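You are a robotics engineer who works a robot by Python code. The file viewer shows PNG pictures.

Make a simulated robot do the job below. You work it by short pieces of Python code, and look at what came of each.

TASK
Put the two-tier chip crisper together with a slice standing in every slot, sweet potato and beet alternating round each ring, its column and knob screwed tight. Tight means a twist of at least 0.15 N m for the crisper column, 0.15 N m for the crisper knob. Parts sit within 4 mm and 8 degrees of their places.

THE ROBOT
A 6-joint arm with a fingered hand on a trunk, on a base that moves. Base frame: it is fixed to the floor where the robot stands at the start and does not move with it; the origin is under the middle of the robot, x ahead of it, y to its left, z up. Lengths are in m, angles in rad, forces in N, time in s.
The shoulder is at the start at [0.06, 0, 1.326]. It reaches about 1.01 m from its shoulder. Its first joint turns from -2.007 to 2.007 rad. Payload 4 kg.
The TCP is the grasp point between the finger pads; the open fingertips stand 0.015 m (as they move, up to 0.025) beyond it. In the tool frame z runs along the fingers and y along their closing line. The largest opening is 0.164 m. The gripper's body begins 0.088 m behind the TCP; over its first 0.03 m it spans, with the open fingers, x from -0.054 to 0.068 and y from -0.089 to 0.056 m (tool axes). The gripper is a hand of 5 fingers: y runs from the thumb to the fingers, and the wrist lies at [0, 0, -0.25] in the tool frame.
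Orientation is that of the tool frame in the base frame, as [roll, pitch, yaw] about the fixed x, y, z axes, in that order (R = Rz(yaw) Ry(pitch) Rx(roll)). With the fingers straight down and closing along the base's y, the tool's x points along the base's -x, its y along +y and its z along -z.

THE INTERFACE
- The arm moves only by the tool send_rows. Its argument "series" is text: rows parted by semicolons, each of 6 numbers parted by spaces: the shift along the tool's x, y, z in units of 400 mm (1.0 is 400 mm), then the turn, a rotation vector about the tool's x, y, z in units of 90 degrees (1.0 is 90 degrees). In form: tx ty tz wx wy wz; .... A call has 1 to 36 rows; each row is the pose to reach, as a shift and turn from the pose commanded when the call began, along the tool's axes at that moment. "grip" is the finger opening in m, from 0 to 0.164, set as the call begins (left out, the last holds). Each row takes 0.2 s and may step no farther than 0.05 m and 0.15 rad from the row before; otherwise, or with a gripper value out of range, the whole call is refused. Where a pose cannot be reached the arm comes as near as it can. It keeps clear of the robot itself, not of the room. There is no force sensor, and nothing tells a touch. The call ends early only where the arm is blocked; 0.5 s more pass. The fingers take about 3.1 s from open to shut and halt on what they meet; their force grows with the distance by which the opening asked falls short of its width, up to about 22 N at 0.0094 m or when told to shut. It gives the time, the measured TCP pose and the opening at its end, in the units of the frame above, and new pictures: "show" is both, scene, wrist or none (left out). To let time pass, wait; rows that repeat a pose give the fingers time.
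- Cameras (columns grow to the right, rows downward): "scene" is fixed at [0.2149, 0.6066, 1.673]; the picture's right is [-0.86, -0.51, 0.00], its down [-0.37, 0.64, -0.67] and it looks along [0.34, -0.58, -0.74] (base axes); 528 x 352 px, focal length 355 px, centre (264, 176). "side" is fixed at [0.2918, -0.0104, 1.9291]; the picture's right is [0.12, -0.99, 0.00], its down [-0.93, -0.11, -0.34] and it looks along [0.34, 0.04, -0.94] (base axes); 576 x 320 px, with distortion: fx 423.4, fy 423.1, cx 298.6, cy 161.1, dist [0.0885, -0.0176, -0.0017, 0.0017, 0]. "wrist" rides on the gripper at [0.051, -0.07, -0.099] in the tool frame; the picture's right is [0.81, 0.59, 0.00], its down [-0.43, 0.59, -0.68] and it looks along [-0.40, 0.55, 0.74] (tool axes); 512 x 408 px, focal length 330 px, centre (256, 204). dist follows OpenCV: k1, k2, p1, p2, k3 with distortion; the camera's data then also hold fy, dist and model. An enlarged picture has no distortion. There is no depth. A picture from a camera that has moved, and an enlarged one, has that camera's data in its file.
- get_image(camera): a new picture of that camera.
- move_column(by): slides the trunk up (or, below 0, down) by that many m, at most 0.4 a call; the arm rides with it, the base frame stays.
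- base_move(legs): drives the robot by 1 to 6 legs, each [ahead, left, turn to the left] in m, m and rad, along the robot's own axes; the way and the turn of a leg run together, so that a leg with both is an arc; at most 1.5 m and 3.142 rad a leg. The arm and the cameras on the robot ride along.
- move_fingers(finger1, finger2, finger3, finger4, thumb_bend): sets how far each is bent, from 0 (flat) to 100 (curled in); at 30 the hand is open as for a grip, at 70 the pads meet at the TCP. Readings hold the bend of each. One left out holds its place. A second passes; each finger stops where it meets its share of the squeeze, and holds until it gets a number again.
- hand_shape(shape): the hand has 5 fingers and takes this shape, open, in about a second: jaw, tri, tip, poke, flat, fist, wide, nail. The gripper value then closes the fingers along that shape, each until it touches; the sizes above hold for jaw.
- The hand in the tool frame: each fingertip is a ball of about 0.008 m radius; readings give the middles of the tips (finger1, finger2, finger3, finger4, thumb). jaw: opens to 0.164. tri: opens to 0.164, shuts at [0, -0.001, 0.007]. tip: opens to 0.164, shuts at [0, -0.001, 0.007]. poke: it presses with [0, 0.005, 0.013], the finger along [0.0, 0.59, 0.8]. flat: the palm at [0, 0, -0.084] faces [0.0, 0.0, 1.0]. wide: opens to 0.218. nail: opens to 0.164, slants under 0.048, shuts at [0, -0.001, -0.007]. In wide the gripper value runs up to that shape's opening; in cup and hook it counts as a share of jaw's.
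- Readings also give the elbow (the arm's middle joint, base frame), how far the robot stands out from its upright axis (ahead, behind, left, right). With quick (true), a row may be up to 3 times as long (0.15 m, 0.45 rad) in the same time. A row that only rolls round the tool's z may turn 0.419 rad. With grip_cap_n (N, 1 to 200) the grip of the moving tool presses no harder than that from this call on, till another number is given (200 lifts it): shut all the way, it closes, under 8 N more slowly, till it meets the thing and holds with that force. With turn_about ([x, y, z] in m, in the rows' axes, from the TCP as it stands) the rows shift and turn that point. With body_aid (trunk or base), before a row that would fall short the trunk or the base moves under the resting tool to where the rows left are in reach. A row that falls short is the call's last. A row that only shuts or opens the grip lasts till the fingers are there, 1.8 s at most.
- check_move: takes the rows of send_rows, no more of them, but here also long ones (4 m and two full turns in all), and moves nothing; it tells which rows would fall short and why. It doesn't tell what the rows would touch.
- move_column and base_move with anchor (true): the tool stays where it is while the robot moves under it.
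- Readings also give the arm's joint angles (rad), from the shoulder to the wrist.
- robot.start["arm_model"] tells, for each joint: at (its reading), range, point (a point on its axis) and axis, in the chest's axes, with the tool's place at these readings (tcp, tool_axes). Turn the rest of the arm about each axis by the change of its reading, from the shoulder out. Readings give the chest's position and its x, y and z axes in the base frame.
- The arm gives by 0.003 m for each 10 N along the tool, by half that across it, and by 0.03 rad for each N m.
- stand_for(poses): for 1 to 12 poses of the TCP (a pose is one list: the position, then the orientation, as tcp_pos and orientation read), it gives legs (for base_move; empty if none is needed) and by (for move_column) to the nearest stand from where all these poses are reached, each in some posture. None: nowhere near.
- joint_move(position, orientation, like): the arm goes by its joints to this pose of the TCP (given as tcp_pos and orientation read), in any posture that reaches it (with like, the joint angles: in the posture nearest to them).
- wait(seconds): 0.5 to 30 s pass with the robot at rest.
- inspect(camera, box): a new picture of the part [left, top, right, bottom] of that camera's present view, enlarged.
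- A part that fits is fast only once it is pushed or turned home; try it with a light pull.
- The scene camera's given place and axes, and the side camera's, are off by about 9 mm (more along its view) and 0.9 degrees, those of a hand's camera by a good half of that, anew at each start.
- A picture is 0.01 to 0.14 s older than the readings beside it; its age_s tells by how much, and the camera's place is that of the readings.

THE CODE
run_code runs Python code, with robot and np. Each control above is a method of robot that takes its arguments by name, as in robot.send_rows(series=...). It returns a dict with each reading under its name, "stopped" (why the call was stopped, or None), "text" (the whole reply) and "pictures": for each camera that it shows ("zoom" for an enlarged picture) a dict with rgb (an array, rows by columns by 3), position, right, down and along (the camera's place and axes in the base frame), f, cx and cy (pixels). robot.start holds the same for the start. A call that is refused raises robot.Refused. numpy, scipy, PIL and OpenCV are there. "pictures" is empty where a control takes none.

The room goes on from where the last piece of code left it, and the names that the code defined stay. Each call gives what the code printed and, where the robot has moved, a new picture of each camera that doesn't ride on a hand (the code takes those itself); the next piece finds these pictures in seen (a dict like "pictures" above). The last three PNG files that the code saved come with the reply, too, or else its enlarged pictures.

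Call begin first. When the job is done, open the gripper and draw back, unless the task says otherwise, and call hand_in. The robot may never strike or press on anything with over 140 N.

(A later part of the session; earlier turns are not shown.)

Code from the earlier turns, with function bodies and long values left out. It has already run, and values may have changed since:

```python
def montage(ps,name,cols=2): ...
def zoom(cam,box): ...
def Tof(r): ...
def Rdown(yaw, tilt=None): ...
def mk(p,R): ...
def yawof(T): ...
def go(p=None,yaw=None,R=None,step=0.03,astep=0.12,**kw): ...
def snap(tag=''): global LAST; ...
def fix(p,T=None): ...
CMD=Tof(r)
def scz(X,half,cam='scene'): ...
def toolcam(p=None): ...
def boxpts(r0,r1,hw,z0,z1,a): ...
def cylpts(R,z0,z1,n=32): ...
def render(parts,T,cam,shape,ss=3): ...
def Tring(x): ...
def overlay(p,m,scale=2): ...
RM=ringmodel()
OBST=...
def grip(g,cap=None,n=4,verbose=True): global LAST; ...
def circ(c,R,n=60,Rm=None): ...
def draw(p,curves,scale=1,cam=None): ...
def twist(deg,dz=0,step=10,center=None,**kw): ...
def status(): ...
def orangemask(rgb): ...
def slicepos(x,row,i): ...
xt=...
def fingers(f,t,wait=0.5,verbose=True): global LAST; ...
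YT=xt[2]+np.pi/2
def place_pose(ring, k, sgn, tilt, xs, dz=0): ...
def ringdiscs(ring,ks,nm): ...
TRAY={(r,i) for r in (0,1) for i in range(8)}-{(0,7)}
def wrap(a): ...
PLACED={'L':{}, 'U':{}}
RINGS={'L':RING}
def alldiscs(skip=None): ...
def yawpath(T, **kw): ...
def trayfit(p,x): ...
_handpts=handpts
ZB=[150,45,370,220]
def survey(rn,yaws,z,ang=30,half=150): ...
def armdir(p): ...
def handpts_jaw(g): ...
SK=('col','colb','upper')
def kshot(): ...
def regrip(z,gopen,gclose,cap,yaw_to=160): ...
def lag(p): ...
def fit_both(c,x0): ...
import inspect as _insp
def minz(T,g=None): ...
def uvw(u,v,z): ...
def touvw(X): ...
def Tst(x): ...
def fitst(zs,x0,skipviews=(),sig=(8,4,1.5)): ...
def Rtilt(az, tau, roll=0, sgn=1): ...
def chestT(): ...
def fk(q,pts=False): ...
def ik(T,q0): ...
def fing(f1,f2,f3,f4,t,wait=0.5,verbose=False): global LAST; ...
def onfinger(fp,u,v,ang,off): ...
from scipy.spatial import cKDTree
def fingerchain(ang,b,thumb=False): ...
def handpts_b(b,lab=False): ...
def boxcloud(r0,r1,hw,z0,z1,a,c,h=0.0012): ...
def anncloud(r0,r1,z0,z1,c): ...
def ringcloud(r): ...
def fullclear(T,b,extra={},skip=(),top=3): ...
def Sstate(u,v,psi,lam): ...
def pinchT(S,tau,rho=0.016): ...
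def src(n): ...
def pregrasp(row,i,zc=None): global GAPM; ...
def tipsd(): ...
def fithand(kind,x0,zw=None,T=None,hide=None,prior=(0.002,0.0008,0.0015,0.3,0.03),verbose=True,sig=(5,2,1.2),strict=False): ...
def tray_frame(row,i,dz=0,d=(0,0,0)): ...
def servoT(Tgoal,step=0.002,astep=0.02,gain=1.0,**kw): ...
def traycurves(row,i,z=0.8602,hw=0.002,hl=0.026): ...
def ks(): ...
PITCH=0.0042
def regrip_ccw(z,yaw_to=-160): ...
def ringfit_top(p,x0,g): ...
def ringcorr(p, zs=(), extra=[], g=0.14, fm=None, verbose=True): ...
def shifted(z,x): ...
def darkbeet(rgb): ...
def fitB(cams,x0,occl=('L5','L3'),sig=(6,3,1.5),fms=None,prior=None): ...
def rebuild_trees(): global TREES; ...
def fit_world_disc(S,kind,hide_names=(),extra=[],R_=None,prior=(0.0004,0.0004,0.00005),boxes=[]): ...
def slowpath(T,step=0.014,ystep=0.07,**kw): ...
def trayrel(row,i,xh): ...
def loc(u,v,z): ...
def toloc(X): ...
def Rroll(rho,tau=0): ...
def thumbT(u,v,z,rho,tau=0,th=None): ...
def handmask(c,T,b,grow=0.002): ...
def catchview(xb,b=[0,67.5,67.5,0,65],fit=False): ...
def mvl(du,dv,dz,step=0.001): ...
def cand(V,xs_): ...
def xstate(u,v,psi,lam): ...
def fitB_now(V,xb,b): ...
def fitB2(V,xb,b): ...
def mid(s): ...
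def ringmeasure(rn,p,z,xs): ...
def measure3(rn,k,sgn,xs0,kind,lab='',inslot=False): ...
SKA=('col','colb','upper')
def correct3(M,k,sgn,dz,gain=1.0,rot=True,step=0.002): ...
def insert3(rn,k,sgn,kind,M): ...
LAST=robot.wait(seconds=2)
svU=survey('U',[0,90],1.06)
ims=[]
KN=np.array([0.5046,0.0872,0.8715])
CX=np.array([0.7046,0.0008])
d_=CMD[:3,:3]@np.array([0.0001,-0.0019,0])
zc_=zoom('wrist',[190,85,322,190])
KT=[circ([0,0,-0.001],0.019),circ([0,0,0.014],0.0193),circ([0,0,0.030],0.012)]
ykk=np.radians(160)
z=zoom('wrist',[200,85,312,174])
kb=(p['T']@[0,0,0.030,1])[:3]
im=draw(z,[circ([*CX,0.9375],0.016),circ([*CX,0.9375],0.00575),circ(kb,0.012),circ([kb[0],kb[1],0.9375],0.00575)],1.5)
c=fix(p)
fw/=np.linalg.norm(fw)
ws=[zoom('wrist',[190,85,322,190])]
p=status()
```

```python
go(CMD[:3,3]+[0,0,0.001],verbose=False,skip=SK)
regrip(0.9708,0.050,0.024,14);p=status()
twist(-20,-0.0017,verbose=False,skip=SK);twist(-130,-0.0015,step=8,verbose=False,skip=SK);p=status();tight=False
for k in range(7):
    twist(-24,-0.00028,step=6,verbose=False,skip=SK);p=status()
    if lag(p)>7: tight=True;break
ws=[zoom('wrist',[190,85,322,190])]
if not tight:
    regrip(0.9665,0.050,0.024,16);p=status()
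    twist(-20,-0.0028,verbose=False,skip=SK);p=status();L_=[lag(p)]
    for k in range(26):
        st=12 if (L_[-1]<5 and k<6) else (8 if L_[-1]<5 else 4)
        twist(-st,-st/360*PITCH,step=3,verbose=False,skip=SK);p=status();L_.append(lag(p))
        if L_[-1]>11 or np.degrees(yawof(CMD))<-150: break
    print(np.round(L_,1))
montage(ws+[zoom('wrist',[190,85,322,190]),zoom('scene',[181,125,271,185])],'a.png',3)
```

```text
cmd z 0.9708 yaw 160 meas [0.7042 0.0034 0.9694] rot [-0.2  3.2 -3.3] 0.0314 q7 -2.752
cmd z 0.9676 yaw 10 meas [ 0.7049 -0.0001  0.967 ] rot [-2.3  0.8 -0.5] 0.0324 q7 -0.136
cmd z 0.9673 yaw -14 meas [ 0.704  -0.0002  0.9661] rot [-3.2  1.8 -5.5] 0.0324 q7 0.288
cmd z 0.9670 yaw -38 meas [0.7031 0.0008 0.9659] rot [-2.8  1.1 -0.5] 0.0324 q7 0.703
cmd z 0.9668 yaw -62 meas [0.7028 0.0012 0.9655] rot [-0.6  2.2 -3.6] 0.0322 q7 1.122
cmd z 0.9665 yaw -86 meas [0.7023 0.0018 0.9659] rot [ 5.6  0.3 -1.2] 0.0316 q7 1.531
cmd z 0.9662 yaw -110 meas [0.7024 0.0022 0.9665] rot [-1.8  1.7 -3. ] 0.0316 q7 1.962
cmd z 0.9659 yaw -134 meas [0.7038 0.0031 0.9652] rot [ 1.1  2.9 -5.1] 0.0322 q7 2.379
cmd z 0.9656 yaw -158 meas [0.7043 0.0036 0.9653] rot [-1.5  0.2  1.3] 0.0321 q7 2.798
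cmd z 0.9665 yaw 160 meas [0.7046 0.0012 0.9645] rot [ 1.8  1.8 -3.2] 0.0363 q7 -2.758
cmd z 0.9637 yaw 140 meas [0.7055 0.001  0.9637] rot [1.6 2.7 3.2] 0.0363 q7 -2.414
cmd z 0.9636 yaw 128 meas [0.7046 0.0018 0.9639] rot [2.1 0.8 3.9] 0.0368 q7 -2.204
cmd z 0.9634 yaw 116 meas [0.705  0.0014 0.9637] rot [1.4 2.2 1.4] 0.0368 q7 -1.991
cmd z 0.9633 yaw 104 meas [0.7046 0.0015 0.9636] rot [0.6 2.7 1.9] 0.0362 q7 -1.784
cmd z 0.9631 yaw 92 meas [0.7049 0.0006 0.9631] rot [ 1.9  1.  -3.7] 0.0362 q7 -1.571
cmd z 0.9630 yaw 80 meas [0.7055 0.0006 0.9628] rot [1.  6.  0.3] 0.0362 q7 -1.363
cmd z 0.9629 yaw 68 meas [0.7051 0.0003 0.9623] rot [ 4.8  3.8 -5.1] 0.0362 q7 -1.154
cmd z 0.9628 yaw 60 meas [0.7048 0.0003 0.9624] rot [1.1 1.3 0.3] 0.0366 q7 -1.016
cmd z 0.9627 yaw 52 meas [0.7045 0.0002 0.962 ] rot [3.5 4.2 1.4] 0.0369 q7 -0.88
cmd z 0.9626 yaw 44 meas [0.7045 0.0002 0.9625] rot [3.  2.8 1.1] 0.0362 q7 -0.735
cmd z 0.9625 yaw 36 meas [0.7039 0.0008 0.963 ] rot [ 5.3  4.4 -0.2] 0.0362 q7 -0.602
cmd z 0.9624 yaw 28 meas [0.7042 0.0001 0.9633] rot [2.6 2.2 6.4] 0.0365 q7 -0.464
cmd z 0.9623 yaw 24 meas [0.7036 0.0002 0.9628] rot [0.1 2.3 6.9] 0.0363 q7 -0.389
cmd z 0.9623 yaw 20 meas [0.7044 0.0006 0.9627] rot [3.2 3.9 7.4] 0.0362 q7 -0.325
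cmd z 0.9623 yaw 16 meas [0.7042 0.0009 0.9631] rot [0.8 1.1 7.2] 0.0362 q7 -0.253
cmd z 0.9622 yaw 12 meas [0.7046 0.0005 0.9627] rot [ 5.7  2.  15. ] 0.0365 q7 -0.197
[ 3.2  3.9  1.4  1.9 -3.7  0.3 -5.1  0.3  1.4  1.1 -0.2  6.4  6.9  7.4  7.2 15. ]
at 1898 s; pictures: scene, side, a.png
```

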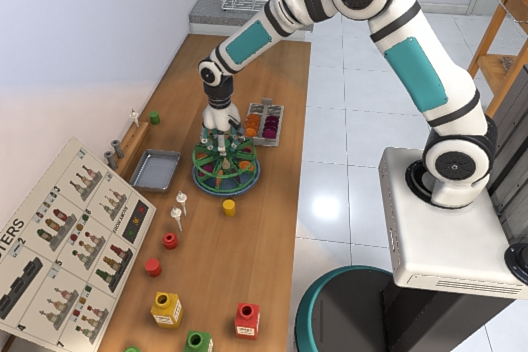

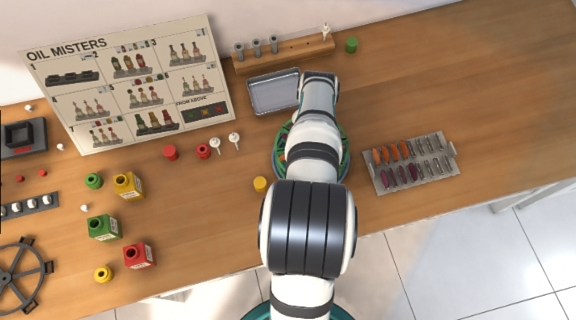

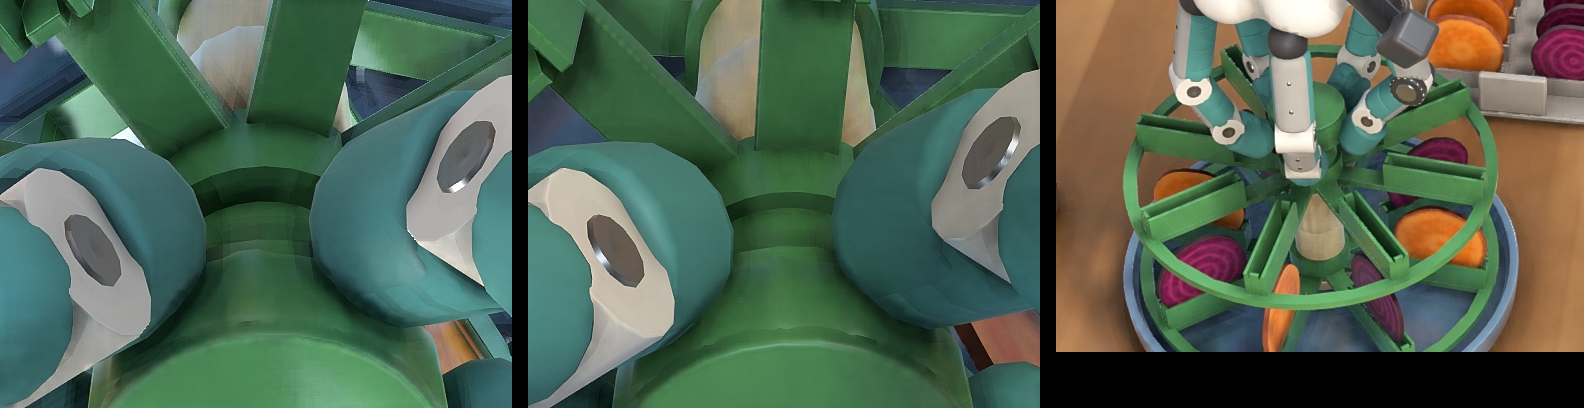

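```python
for j in range(2):
    twist(-2,0,step=1,verbose=False,skip=SK);p=status();L_.append(lag(p))
qa=LAST['joint angles'][-1]
grip(0.050,n=6);p=status();print(np.round(L_[-7:],1),'after release',lag(p),'q7 spring-back',LAST['joint angles'][-1]-qa)
go(CMD[:3,3]+[0,0,0.09],step=0.01,skip=SK,verbose=False)
robot.hand_shape(shape='tri');robot.send_rows(series='0 0 0 0 0 0',grip=0.14,grip_cap_n=200);LAST=robot.wait(seconds=3);GAPM=0.14;handpts=_handpts
OBST['col']=(CX[0],CX[1],0.0195,0.969)
CENTRE=[cylpts(0.015,0.868,0.920)+np.r_[CX,0],cylpts(0.015,0.938,0.953)+np.r_[CX,0],cylpts(0.0215,0.951,0.970)+np.r_[CX,0]]
svU=survey('U',[0,-80,90],1.07);ims=[];XB=[]
for p,zz in svU:
    c=fix(zz);x=fit_both(c,[*CX,0.9247,0.30,*CX,0.30]);x=fit_both(c,x);print(x);XB.append(x)
    ims.append(overlay(c,np.maximum(render(RM,Tring(x[:4]),c,(408,512)),render(RM,Tring([x[4],x[5],x[2]-0.0656,x[6]]),c,(408,512))),1))
montage(ims+[scz(np.r_[CX,0.91],50)],'a.png',2)
```

```text
cmd z 0.9622 yaw 10 meas [0.7041 0.0007 0.9626] rot [4.7 2.6 8.9] 0.0367 q7 -0.155
cmd z 0.9622 yaw 8 meas [0.7044 0.0019 0.9625] rot [ 3.  -0.2 12.3] 0.0368 q7 -0.12
gap 0.0498 [[0.0191, 0.0274, 0.0068], [-0.018, 0.0259, 0.0075], [0.0001, -0.0324, 0.0068]]
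cmd z 0.9622 yaw 8 meas [0.7051 0.003  0.9612] rot [ 4.2 -2.7  0.4] 0.0498 q7 -0.108
[ 6.4  6.9  7.4  7.2 15.   8.9 12.3] after release 0.37104719720542784 q7 spring-back 0.011999999999999997
[0.7042 0.0028 0.9248 0.292  0.7041 0.0033 0.3006]
[0.7048 0.0037 0.9249 0.2912 0.7045 0.0037 0.2979]
[0.7045 0.0022 0.9244 0.2937 0.7043 0.0026 0.3031]
at 1923 s; pictures: scene, side, a.png
```

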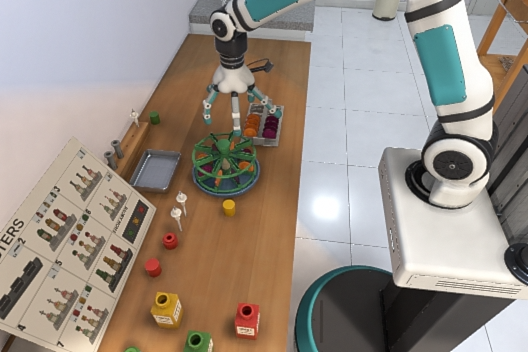

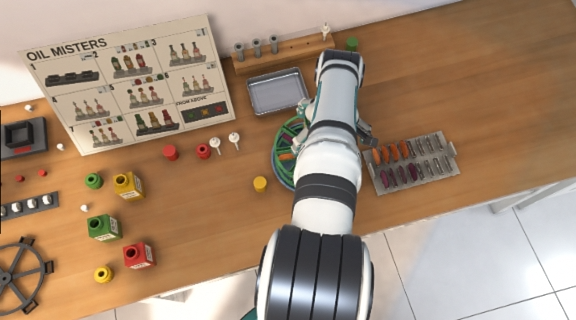

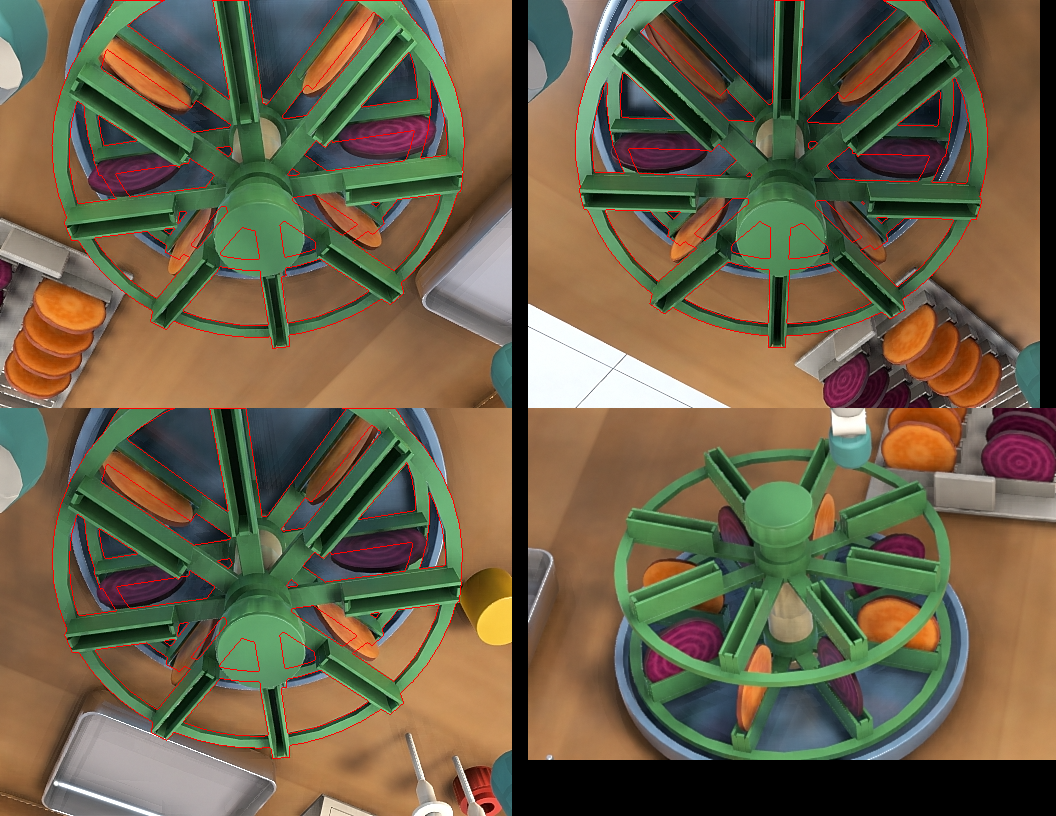

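```python
CX=np.array([0.7045,0.0029]);C0=np.r_[CX,0]
RINGS['U']=dict(c=np.r_[CX,0.9247],a=0.2923);RINGS['L']=L=dict(c=np.r_[CX[0]-0.0002,CX[1]+0.0003,0.8591],a=0.3005)
OBST['col']=(CX[0],CX[1],0.0195,0.969);OBST['colb']=(CX[0],CX[1],0.0135,0.9215);OBST['upper']=(CX[0],CX[1],0.097,0.978)
CENTRE=[cylpts(0.015,0.868,0.920)+C0,cylpts(0.015,0.938,0.953)+C0,cylpts(0.0215,0.951,0.970)+C0]
def cylcloud(x,y,r,zt): return np.vstack([anncloud(r-0.001,r,z,z+0.006,np.array([x,y,0])) for z in np.arange(zt-0.006,0.85,-0.008)]+[anncloud(0.0,r,zt-0.001,zt,np.array([x,y,0]))])
TREES={'U':cKDTree(ringcloud(RINGS['U'])),'L':cKDTree(ringcloud(L)),'knob':cKDTree(cylcloud(*CX,0.0195,0.969))}
for nm in ('pumpA','pumpB','ycap'): TREES[nm]=cKDTree(cylcloud(*OBST[nm]))
BH=[25,69,69,25,69];XN=np.array([0,-0.001,0.020,np.radians(2),0])
def slotclear(k,sgn,tl,filled):
    T=place_pose(RINGS['U'],k,sgn,np.radians(tl),XN);ex=ringdiscs(RINGS['U'],[j for j in filled if j!=k],'U')
    r=[fullclear(T,b,ex,top=1)[0] for b in (BH,[12,67,67,12,65.5],[0,67,67,0,65.5])]
    return min(r)
for k in range(8):
    for sgn in (1,-1):
        T=place_pose(RINGS['U'],k,sgn,0.15,XN);rel=np.degrees(wrap(yawof(T)-armdir(T[:3,3])))
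        if abs(rel)>168: continue
        print(k,sgn,'yaw %.0f rel %.0f'%(np.degrees(yawof(T)),rel),[ (tl,)+slotclear(k,sgn,tl,range(8))[:2] for tl in (8,12,16)],'| empty',[ (tl,)+slotclear(k,sgn,tl,[])[:2] for tl in (4,8)])
```

```text
0 1 yaw -73 rel -77 [(8, 8.9, 'U3'), (12, 12.8, 'U7'), (16, 13.6, 'U')] | empty [(4, 9.8, 'knob'), (8, 11.4, 'knob')]
0 -1 yaw 106 rel 102 [(8, 8.9, 'U5'), (12, 12.8, 'U1'), (16, 13.6, 'U')] | empty [(4, 9.8, 'knob'), (8, 11.4, 'knob')]
1 1 yaw -28 rel -36 [(8, 8.9, 'U4'), (12, 12.8, 'U0'), (16, 13.6, 'U')] | empty [(4, 9.8, 'knob'), (8, 11.4, 'knob')]
1 -1 yaw 151 rel 143 [(8, 8.9, 'U6'), (12, 12.8, 'U2'), (16, 13.6, 'U')] | empty [(4, 9.8, 'knob'), (8, 11.4, 'knob')]
2 1 yaw 17 rel 7 [(8, 8.9, 'U5'), (12, 12.8, 'U1'), (16, 13.6, 'U')] | empty [(4, 9.8, 'knob'), (8, 11.4, 'knob')]
3 1 yaw 62 rel 55 [(8, 8.9, 'U6'), (12, 12.8, 'U2'), (16, 13.6, 'U')] | empty [(4, 9.8, 'knob'), (8, 11.4, 'knob')]
3 -1 yaw -119 rel -125 [(8, 8.9, 'U0'), (12, 12.8, 'U4'), (16, 13.6, 'U')] | empty [(4, 9.8, 'knob'), (8, 11.4, 'knob')]
4 1 yaw 107 rel 106 [(8, 8.9, 'U7'), (12, 12.8, 'U3'), (16, 13.6, 'U')] | empty [(4, 9.8, 'knob'), (8, 11.4, 'knob')]
4 -1 yaw -74 rel -74 [(8, 8.9, 'U1'), (12, 12.8, 'U5'), (16, 13.6, 'U')] | empty [(4, 9.8, 'knob'), (8, 11.4, 'knob')]
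5 1 yaw 152 rel 156 [(8, 8.9, 'U0'), (12, 12.8, 'U4'), (16, 13.6, 'U')] | empty [(4, 9.8, 'knob'), (8, 11.4, 'knob')]
5 -1 yaw -29 rel -25 [(8, 8.9, 'U2'), (12, 12.8, 'U6'), (16, 13.6, 'U')] | empty [(4, 9.8, 'knob'), (8, 11.4, 'knob')]
6 1 yaw -163 rel -159 [(8, 8.9, 'U1'), (12, 12.8, 'U5'), (16, 13.6, 'U')] | empty [(4, 9.8, 'knob'), (8, 11.4, 'knob')]
6 -1 yaw 16 rel 20 [(8, 8.9, 'U3'), (12, 12.8, 'U7'), (16, 13.6, 'U')] | empty [(4, 9.8, 'knob'), (8, 11.4, 'knob')]
7 1 yaw -118 rel -117 [(8, 8.9, 'U2'), (12, 12.8, 'U6'), (16, 13.6, 'U')] | empty [(4, 9.8, 'knob'), (8, 11.4, 'knob')]
7 -1 yaw 61 rel 62 [(8, 8.9, 'U4'), (12, 12.8, 'U0'), (16, 13.6, 'U')] | empty [(4, 9.8, 'knob'), (8, 11.4, 'knob')]
at 1923 s; pictures: none, as the robot has not moved
```

```python
ZSAFE=1.04;ZC3=0.0212
def pick3(row,i):
    global GAPM
    go([CMD[0,3],CMD[1,3],max(CMD[2,3],ZSAFE)],step=0.015,verbose=False,skip=SKA)
    SP=slicepos(xt,row,i)
    yawpath(mk([SP[0],SP[1],ZSAFE],Rdown(YT)),verbose=False)
    fingers(67.5,65,0.5,False)
    for it in range(8):
        if LAST['fingertips'][1][1]<0.0135 and LAST['fingertips'][4][1]>-0.021: break
        fingers(67.5,65,1.0,False)
    GAPM=0.014
    go([SP[0],SP[1],0.93],step=0.025,verbose=False);go([SP[0],SP[1],0.908],step=0.007,verbose=False)
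    want=np.array([0,-0.0013,ZC3]);RT_=Rdown(YT)
    p=snap();d,e=trayfit(p,xt);st=(np.linalg.inv(p['T'])@np.r_[SP+d,1])[:3];mv_=RT_@(st-want)
    print('pick',row,i,'tray off',np.round(d*1e3,1),'move',np.round(mv_*1e3,1),'e %.0f'%e)
    assert np.abs(d).max()<0.004 and np.abs(mv_[:2]).max()<0.005 and LAST['fingertips'][1][1]<0.0135
    go(CMD[:3,3]+[mv_[0],mv_[1],-0.002],step=0.003,verbose=False);go(CMD[:3,3]+[0,0,mv_[2]+0.003],step=0.003,verbose=False)
    S=tray_frame(row,i,0,d)
    nb=[n for n in ('t%d%d'%(row,i-1),'t%d%d'%(row,i-2)) if n in alldiscs()]
    bx=[boxpts(-0.027,0.027,0.006,0.842,0.861,xt[2])+SP*[1,1,0]]
    p,Sw,Tt,im,m_=fit_world_disc(S,row,hide_names=nb,boxes=bx,prior=(0.0003,0.0001,0.00005))
    st=Tt[:3,3];dd=np.clip(st-want,-0.0025,0.0025);go(CMD[:3,3]+RT_@dd,verbose=False)
    fingers(67.5,67.5,0.5,False)
    grip(0.0,4,n=10,verbose=False);robot.wait(seconds=1)
    TRAY.discard((row,i))
    go(CMD[:3,3]+[0,0,0.017],step=0.002,verbose=False);globals()['LAST']=robot.wait(seconds=2)
    xh,cov,im1,m2=fithand(row,[0,-0.002,0.020,0.04,0],strict=40 if row else False)
    if cov<0.9 or abs(xh[3])>0.22 or abs(xh[2]-0.0205)>0.004:
        montage([im,im1,m2],'a.png',3);raise RuntimeError('bad pick')
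    U=CMD.copy();U[2,3]=ZSAFE;slowpath(U,step=0.012)
    xh,cov,im2,m2=fithand(row,xh)
    if cov<0.9 or abs(xh[3])>0.22:
        montage([im,im1,im2,m2],'a.png',2);raise RuntimeError('bad lift')
    return xh,[im,im2]
def carry3(k,sgn,tilt,xh):
    kind=k%2;ring=RINGS['U']
    T=place_pose(ring,k,sgn,np.radians(tilt),xh,0.02);U=T.copy();U[2,3]=ZSAFE
    slowpath(U,skip=SKA)
    xh,cov,im0,m2=fithand(kind,xh)
    if cov<0.9: montage([im0,m2],'a.png',2);raise RuntimeError('slice missing')
    T=place_pose(ring,k,sgn,np.radians(tilt),xh,0.02);fc=fullclear(place_pose(ring,k,sgn,np.radians(tilt),xh,0),BH);print(fc);assert fc[0][0]>4
    slowpath(T,step=0.008,skip=SKA)
    M=measure3('U',k,sgn,xh,kind,'hover')
    if not(abs(M['c'][0])<0.005 and abs(M['bot'][1])<0.005 and abs(M['lean'])<0.1 and M['cov']>0.9):
        montage([im0,M['im'],M['m']],'a.png',3);raise RuntimeError('hover off')
    return M
xh,ims=pick3(0,3)
M=carry3(2,1,11,xh)
montage(ims+[M['im'],M['m']],'a.png',2)
```

```text
pick 0 3 tray off [-0.5 -0.4  0.2] move [  0.3  -0.8 -14.4] e 108
disc off [-0.  -0.2  0.1] centre in tool [-0.5 -0.2 21.5] e 22
hand: x 0.3 ypinch -1.5 z 20.2 lean -1.6 yaw -0.2 | bottom y -0.5 | cover 0.99 e 1265 | dy 15.2 dz 1.0 mid 0.4
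hand: x 0.2 ypinch -1.3 z 19.5 lean -1.2 yaw 0.8 | bottom y -0.6 | cover 0.92 e 381 | dy 15.2 dz 1.0 mid 0.4
hand: x -0.1 ypinch -1.5 z 19.9 lean -2.2 yaw 0.6 | bottom y -0.1 | cover 1.00 e 48 | dy 15.4 dz 1.2 mid -0.7
[(13.7, 'U', 'f2.0'), (13.8, 'knob', 'f4.0'), (45.1, 'L2', 'f2.0')]
hover ring [0.7046 0.0027 0.9241 0.2935] | hand [-0.2 -1.3 20. ] [-1.   0.9] cov 0.97 | along 0.5 up 19.9 across -1.4 lean 1.0 yaw 0.5
at 1957 s; pictures: scene, side, a.png
```

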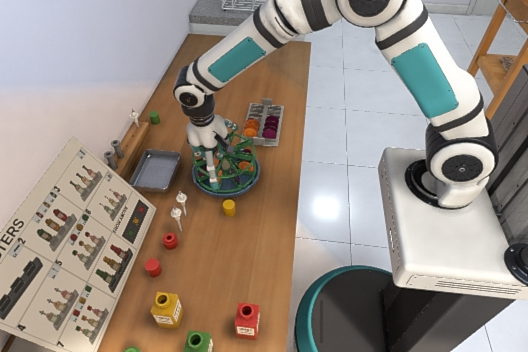

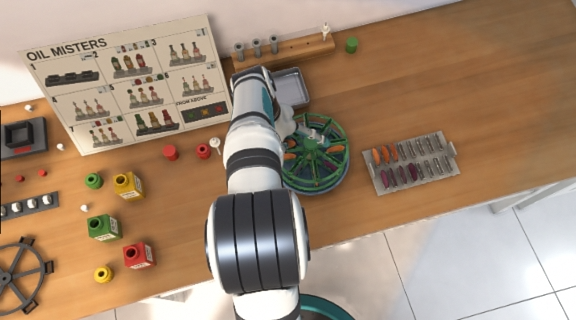

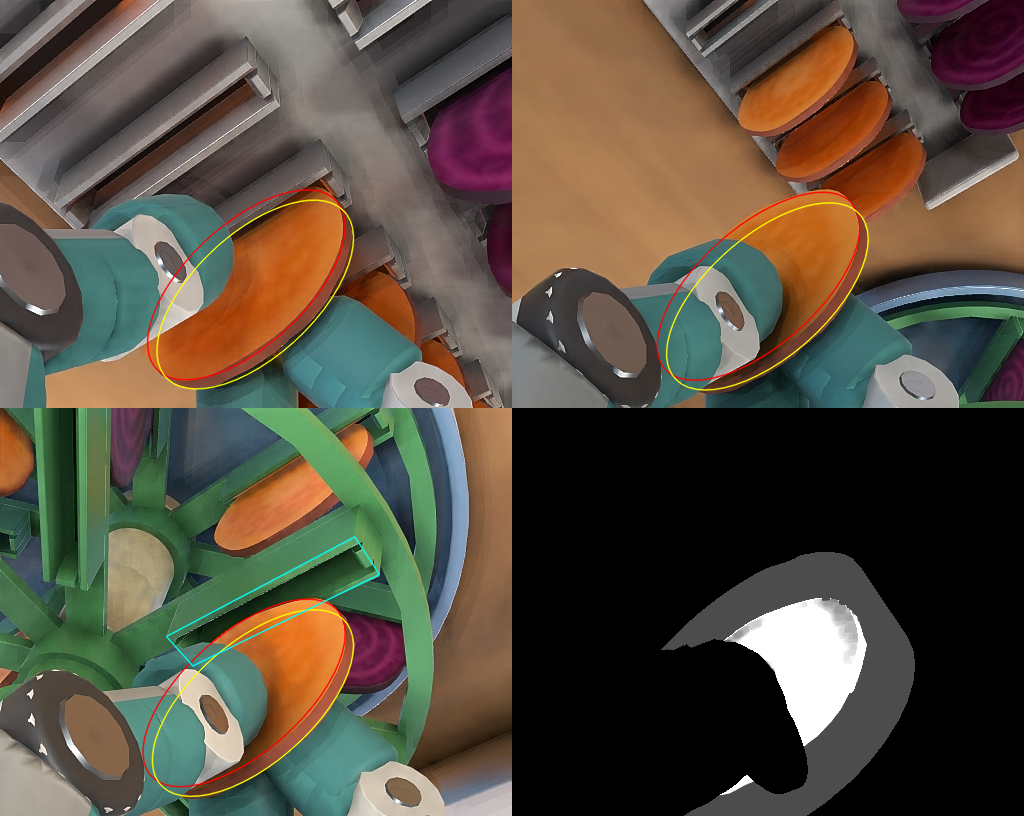

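```python
def slicemask(rgb,kind):
    im=rgb.astype(np.float32);r,g,b=im[...,0],im[...,1],im[...,2]
    if kind==1: return np.clip(((r-g)/(r+15)-0.06)/0.08,0,1)*np.clip(((b-g)/(r+15)+0.02)/0.06,0,1)
    return np.maximum(orangemask(rgb),np.clip((r-g-62)/8,0,1)*np.clip((r-b-115)/12,0,1)*(g>b))
src_=_insp.getsource(insert3).replace("if abs(M['xn'][2]-M1['xs'][2])>0.003 or M['cov']<0.85","if abs(M['xn'][2]-M1['xs'][2])>0.003 or M['cov']<0.65")
exec(src_)
M=measure3('U',2,1,M['xs'],0,'hover');m0=M['m']
ims=insert3('U',2,1,0,M);montage([m0]+ims,'a.png',2)
```

```text
hover ring [0.7046 0.0027 0.9241 0.2935] | hand [-0.1 -1.4 20.1] [-0.8  1.1] cov 1.00 | along 0.5 up 19.8 across -1.5 lean 1.1 yaw 0.7
 near ring [0.7044 0.0026 0.9252 0.2937] | hand [-0.  -1.2 20. ] [-1.4  1. ] cov 1.00 | along 0.6 up 16.4 across 0.2 lean -0.4 yaw 0.0
 in   ring [0.7045 0.0023 0.9242 0.2941] | hand [-0.1 -1.2 19.9] [-1.5  0.9] cov 1.00 | along 0.2 up 10.0 across 0.0 lean -0.4 yaw 0.1
 down ring [0.7047 0.0027 0.9243 0.2935] | hand [ 0.1 -1.4 19.9] [-0.5  1.1] cov 0.83 | along -0.1 up 0.5 across -0.2 lean -0.4 yaw 0.0
  seated cover 0.97
at 1968 s; pictures: scene, side, a.png
```

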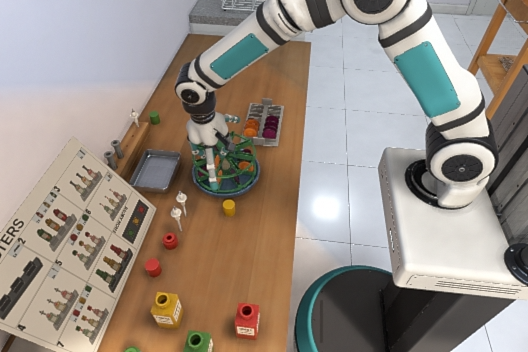

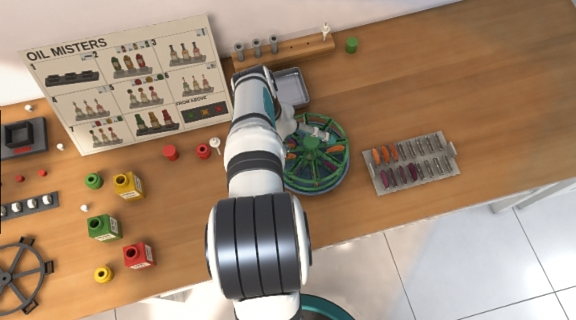

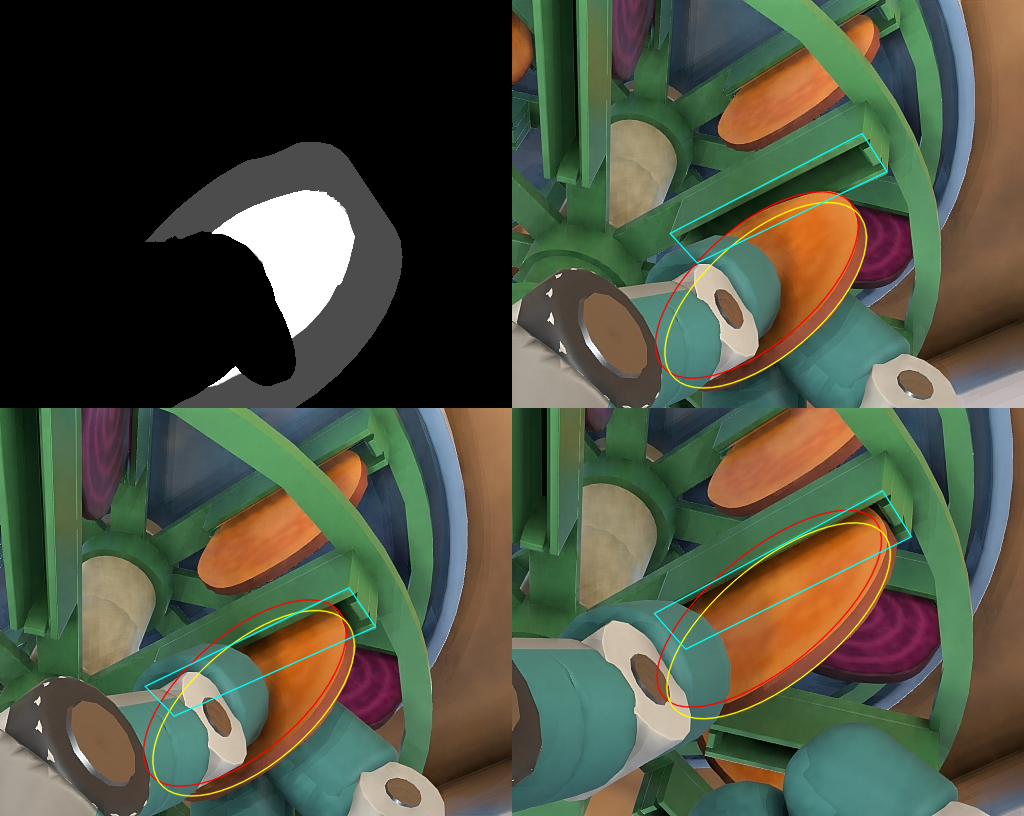

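```python
def do3(k,sgn,tilt,i):
    xh,ims=pick3(k%2,i)
    M=carry3(k,sgn,tilt,xh)
    out=insert3('U',k,sgn,k%2,M)
    montage([ims[0]]+out,'a.png',2)
do3(1,-1,11,3)
```

```text
pick 1 3 tray off [-0.1  0.4  0.1] move [  1.4   0.2 -14.3] e 23
disc off [ 1.5  0.2 -0. ] centre in tool [ 1.7 -0.1 23. ] e 65
hand: x 0.8 ypinch -1.7 z 20.8 lean 6.1 yaw 1.1 | bottom y -5.7 | cover 1.00 e 87 | dy 15.6 dz 2.2 mid -2.5
hand: x 1.1 ypinch -2.0 z 21.4 lean 5.7 yaw 1.8 | bottom y -5.8 | cover 1.00 e 114 | dy 15.6 dz 2.2 mid -2.5
hand: x 1.0 ypinch -2.1 z 21.4 lean 5.6 yaw 2.5 | bottom y -5.8 | cover 1.00 e 138 | dy 15.6 dz 2.2 mid -2.5
[(13.6, 'knob', 'f1.0'), (16.4, 'U', 'f5.0'), (16.9, 'U2', 'f2.0')]
hover ring [0.706  0.0022 0.9238 0.297 ] | hand [ 1.  -3.5 21.3] [5.8 2.7] cov 1.00 | along 1.3 up 19.0 across 2.7 lean 0.3 yaw 0.4
 near ring [0.7051 0.0024 0.9243 0.2945] | hand [ 0.9 -3.6 21.4] [5.8 3. ] cov 1.00 | along -1.0 up 16.7 across -0.3 lean 0.4 yaw 0.5
 near ring [0.7051 0.0024 0.9243 0.2948] | hand [ 0.9 -3.6 21.4] [5.8 3.1] cov 1.00 | along -1.0 up 16.7 across -0.3 lean 0.4 yaw 0.6
 near ring [0.7052 0.0028 0.9247 0.2952] | hand [ 1.  -3.6 21.4] [5.8 3.2] cov 1.00 | along -0.3 up 16.8 across 0.2 lean 0.3 yaw 0.8
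 in   ring [0.7051 0.0023 0.9237 0.2956] | hand [ 1.  -3.4 21.2] [4.9 2.9] cov 1.00 | along 1.0 up 10.0 across 0.3 lean 0.4 yaw 0.8
 down ring [0.7054 0.0029 0.9245 0.2955] | hand [ 1.  -3.4 21.1] [5.1 3. ] cov 0.88 | along -0.6 up -0.5 across -0.7 lean 0.4 yaw 0.8
  seated cover 1.00
at 2015 s; pictures: scene, side, a.png
```

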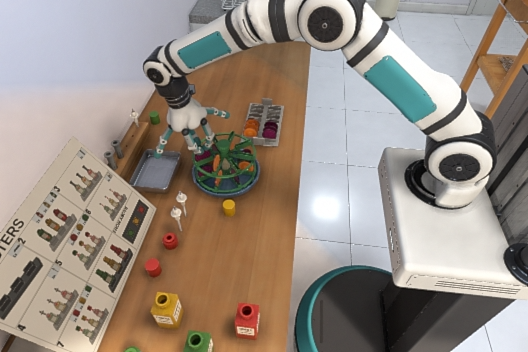

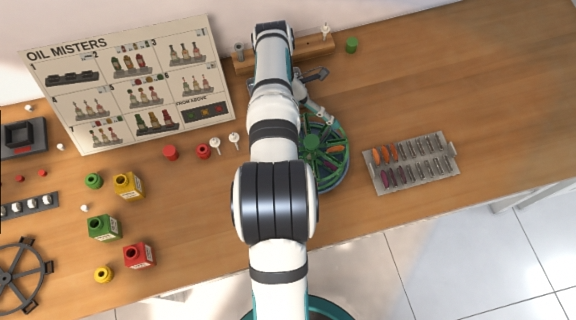

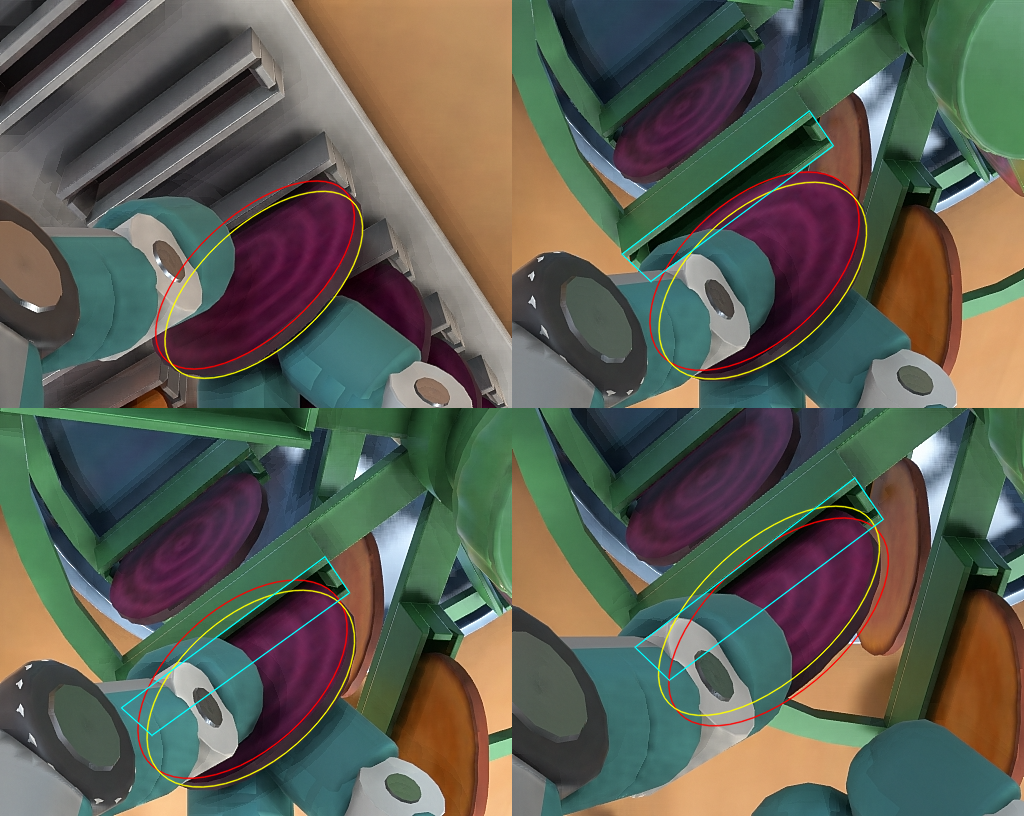

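```python
do3(0,-1,9,2)
```

```text
pick 0 2 tray off [-0.3  1.1 -0.1] move [  1.1   0.1 -16.1] e 124
disc off [-0.   0.3 -0.1] centre in tool [-0.6  1.2 20.5] e 83
hand: x 0.1 ypinch -1.2 z 19.3 lean -0.9 yaw 0.5 | bottom y -0.7 | cover 1.00 e 1449 | dy 16.4 dz 1.3 mid 0.5
hand: x 0.1 ypinch -1.4 z 19.4 lean -1.8 yaw 2.0 | bottom y -0.2 | cover 0.95 e 410 | dy 15.2 dz 1.1 mid 0.1
hand: x 0.3 ypinch -1.3 z 19.2 lean -4.6 yaw 1.9 | bottom y 1.7 | cover 0.91 e 537 | dy 14.7 dz 0.6 mid -0.2
[(11.1, 'U1', 'f2.1'), (12.9, 'U', 'f3.0'), (14.0, 'knob', 'f1.0')]
hover ring [0.7052 0.0028 0.9243 0.2931] | hand [-0.1 -0.9 19.6] [-2.5  2. ] cov 0.92 | along 1.2 up 18.6 across 1.0 lean 1.9 yaw 0.0
 near ring [0.706  0.0019 0.9246 0.2936] | hand [-0.  -1.  19.8] [-2.4  2.2] cov 0.89 | along 0.1 up 15.8 across -0.3 lean 0.4 yaw 0.1
Traceback (most recent call last):
  File "code183", line 1, in <module>
    do3(0,-1,9,2)
    ~~~^^^^^^^^^^
  File "code182", line 4, in do3
    out=insert3('U',k,sgn,k%2,M)
AssertionError
at 2048 s; pictures: scene, side, 3321_zoom.png, 3326_zoom.png, 3331_zoom.png
```

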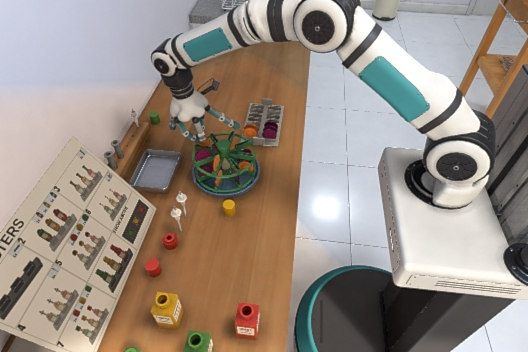

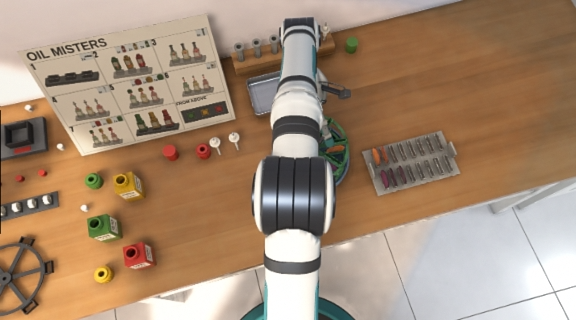

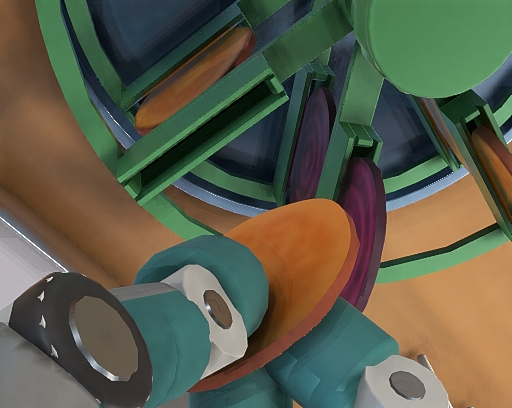

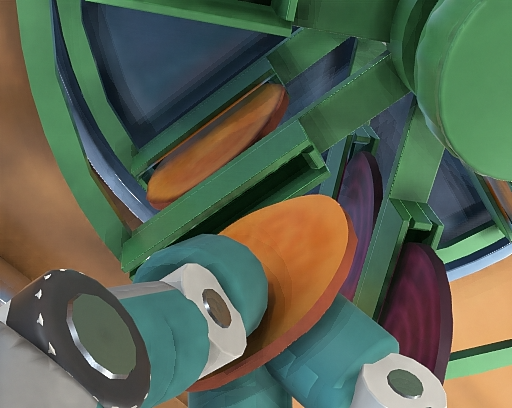

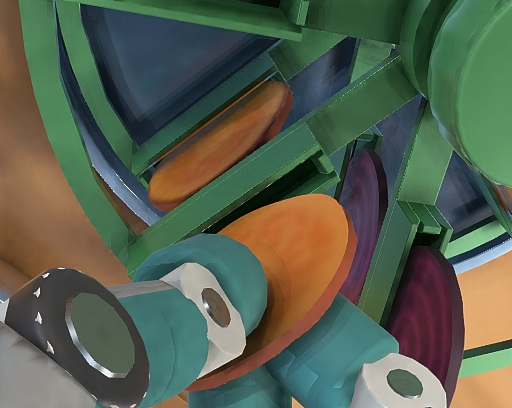

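```python
z=zoom('wrist',ZB);im=z['rgb']
print([im[v,u] for u,v in [(300,200),(270,212),(240,230),(320,205),(300,250),(345,230),(352,240)]],'table',[im[v,u] for u,v in [(480,300),(490,350),(20,150),(60,230),(495,400)]])
LOOSE=None
_slicemask=slicemask
def slicemask(rgb,kind):
    m=_slicemask(rgb,kind)
    if kind==0 and LOOSE is not None and LOOSE.shape==m.shape:
        im=rgb.astype(np.float32);r,g,b=im[...,0],im[...,1],im[...,2]
        m=np.where(LOOSE,np.maximum(m,np.clip(((r-g)/(r+15)-0.2)/0.06,0,1)*np.clip((g-b)/6,0,1)),m).astype(np.float32)
    return m
_fithand=fithand
def fithand(kind,x0,zw=None,T=None,**kw):
    global LOOSE
    zw=zw or zoom('wrist',ZB);T=Tof(LAST) if T is None else T
    LOOSE=None
    if kind==0 and np.linalg.norm(T[:2,3]-CX)<0.1:
        LOOSE=render([cylpts(0.102,0.85,0.858)+C0,boxpts(0.0399,0.0918,0.005,0,0.017,RINGS['U']['a']+round((np.arctan2(*(T[:2,3]-CX)[::-1])-RINGS['U']['a'])/(np.pi/4))*np.pi/4)+RINGS['U']['c']],np.linalg.inv(T),toolcam(zw),(408,512),1)>0.5
    try: return _fithand(kind,x0,zw,T,**kw)
    finally: LOOSE=None
M=measure3('U',0,-1,np.array([0,-0.001,0.0198,-0.04,0.035]),0,'near');M=measure3('U',0,-1,M['xs'],0,'near')
montage([M['im'],M['m']],'a.png',2)
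```

```text
[array([209, 136,  72], dtype=uint8), array([198, 125,  61], dtype=uint8), array([190, 110,  44], dtype=uint8), array([211, 134,  70], dtype=uint8), array([200, 114,  52], dtype=uint8), array([213, 134,  61], dtype=uint8), array([159,  81,  57], dtype=uint8)] table [array([240, 182, 123], dtype=uint8), array([50, 76, 55], dtype=uint8), array([148, 111,  81], dtype=uint8), array([146, 108,  79], dtype=uint8), array([234, 172, 113], dtype=uint8)]
near ring [0.7059 0.0019 0.9246 0.2938] | hand [ 0.1 -1.1 19.9] [-2.   2.4] cov 0.95 | along 0.2 up 15.8 across -0.6 lean 0.8 yaw 0.2
near ring [0.7059 0.0019 0.9246 0.2939] | hand [ 0.1 -1.1 20. ] [-2.   2.6] cov 0.92 | along 0.2 up 15.7 across -0.6 lean 0.8 yaw 0.4
at 2049 s; pictures: scene, side, a.png
```

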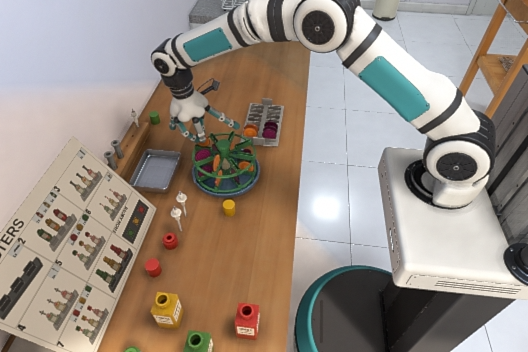

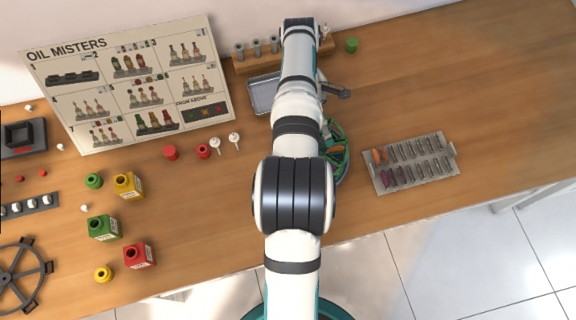

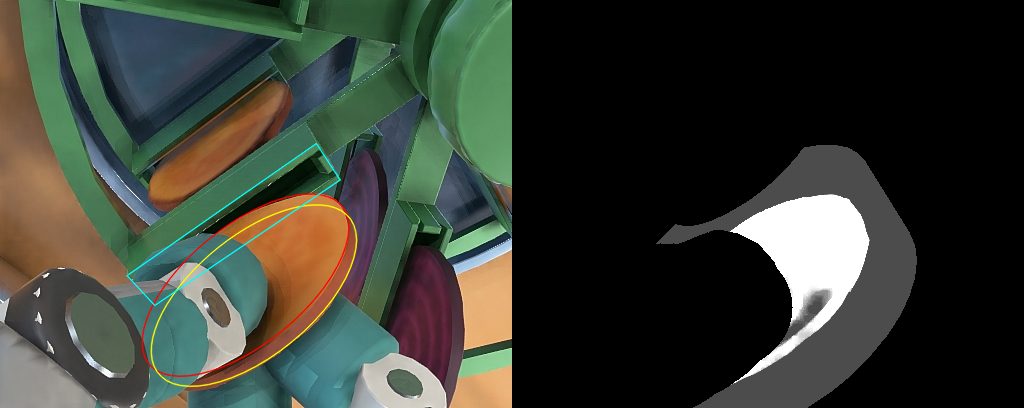

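```python
src_=src_.replace("assert M['cov']>0.9","assert M['cov']>0.78").replace("M['cov']<0.85","M['cov']<0.72").replace("M['cov']<0.65","M['cov']<0.55")
exec(src_)
for f_ in (pick3,carry3): exec(_insp.getsource(f_).replace("cov<0.9","cov<0.75").replace("M['cov']>0.9","M['cov']>0.78"))
ims=insert3('U',0,-1,0,M);montage(ims,'a.png',3)
```

```text
near ring [0.7049 0.0029 0.9245 0.293 ] | hand [ 0.  -1.1 20. ] [-2.   2.8] cov 0.92 | along 0.3 up 15.7 across 0.3 lean 0.8 yaw 0.6
 in   ring [0.7052 0.0026 0.9242 0.2929] | hand [ 0.1 -1.1 20. ] [-2.1  2.7] cov 0.92 | along 0.4 up 10.7 across -1.0 lean 0.8 yaw 0.6
 down ring [0.7051 0.0024 0.9243 0.2936] | hand [ 0.  -1.1 19.8] [-2.   2.8] cov 0.85 | along 0.1 up -0.1 across -0.6 lean 0.8 yaw 0.6
  seated cover 0.98
at 2060 s; pictures: scene, side, a.png
```

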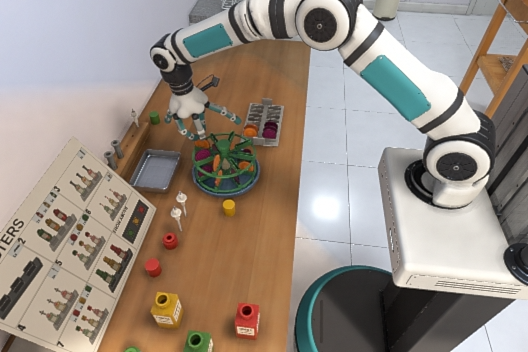

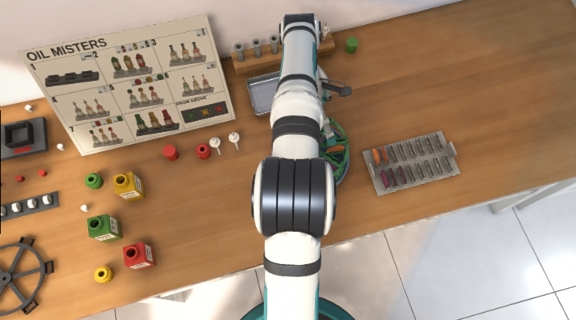

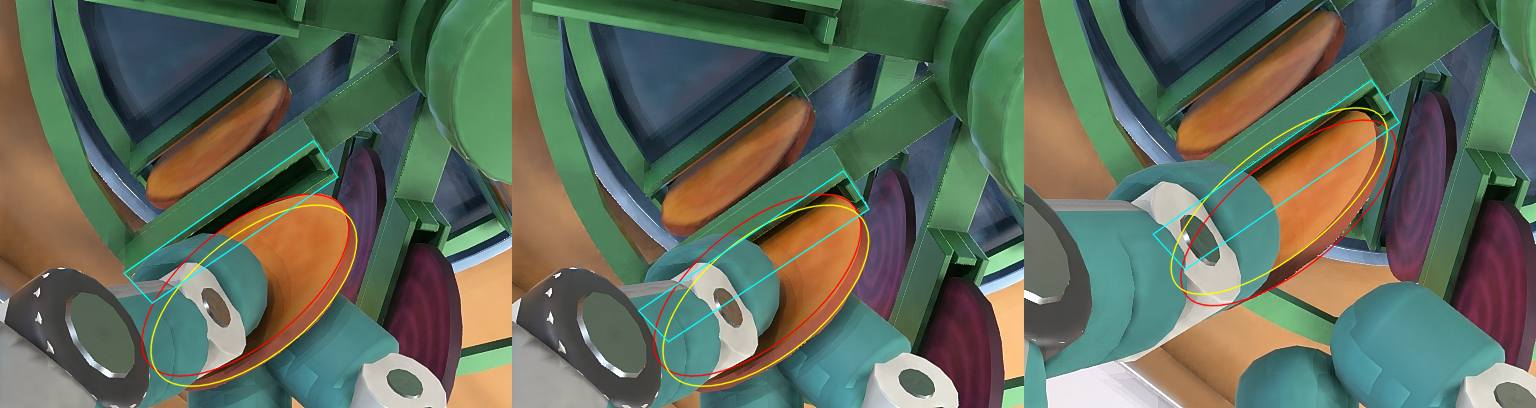

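```python
print(PLACED,TRAY)
do3(3,1,11,2)
```

```text
{'L': {6: 0, 7: 1, 0: 0, 1: 1, 2: 0, 4: 0, 3: 1, 5: 1}, 'U': {2: 0, 1: 1, 0: 0}} {(0, 1), (1, 2), (1, 0), (0, 0), (1, 1)}
pick 1 2 tray off [-0.5 -0.5 -0.1] move [  0.6  -0.1 -14.2] e 19
disc off [ 0.1  0.2 -0. ] centre in tool [ 0.6 -1.6 23.1] e 147
hand: x -0.5 ypinch -1.5 z 20.0 lean -0.2 yaw -0.2 | bottom y -1.4 | cover 1.00 e 36 | dy 13.8 dz 1.9 mid -1.0
hand: x -0.5 ypinch -1.5 z 20.0 lean 1.2 yaw -0.5 | bottom y -2.3 | cover 1.00 e 61 | dy 13.8 dz 1.9 mid -1.0
hand: x -0.7 ypinch -1.5 z 19.9 lean 1.5 yaw -0.6 | bottom y -2.5 | cover 1.00 e 68 | dy 13.8 dz 1.9 mid -1.0
[(13.1, 'knob', 'f4.0'), (14.2, 'U', 'f2.0'), (14.9, 'U2', 'f3.0')]
hover ring [0.7047 0.0023 0.9248 0.295 ] | hand [-0.6 -1.9 19.8] [ 1.8 -0.5] cov 1.00 | along 2.1 up 19.7 across 0.0 lean 0.4 yaw 0.2
 near ring [0.7051 0.0029 0.9247 0.2942] | hand [-0.6 -2.  19.8] [ 2.1 -0.5] cov 1.00 | along -0.5 up 15.0 across -0.5 lean 0.7 yaw 0.2
 in   ring [0.7046 0.0025 0.9243 0.2941] | hand [-0.6 -2.2 19.9] [ 2.9 -0.6] cov 1.00 | along 0.1 up 10.6 across 0.2 lean 0.7 yaw 0.2
 down ring [0.7047 0.002  0.9241 0.2931] | hand [-0.8 -2.1 19.7] [ 2.8 -0.6] cov 0.81 | along 0.1 up -0.5 across 0.6 lean 0.7 yaw 0.2
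  seated cover 1.00
at 2105 s; pictures: scene, side, a.png
```

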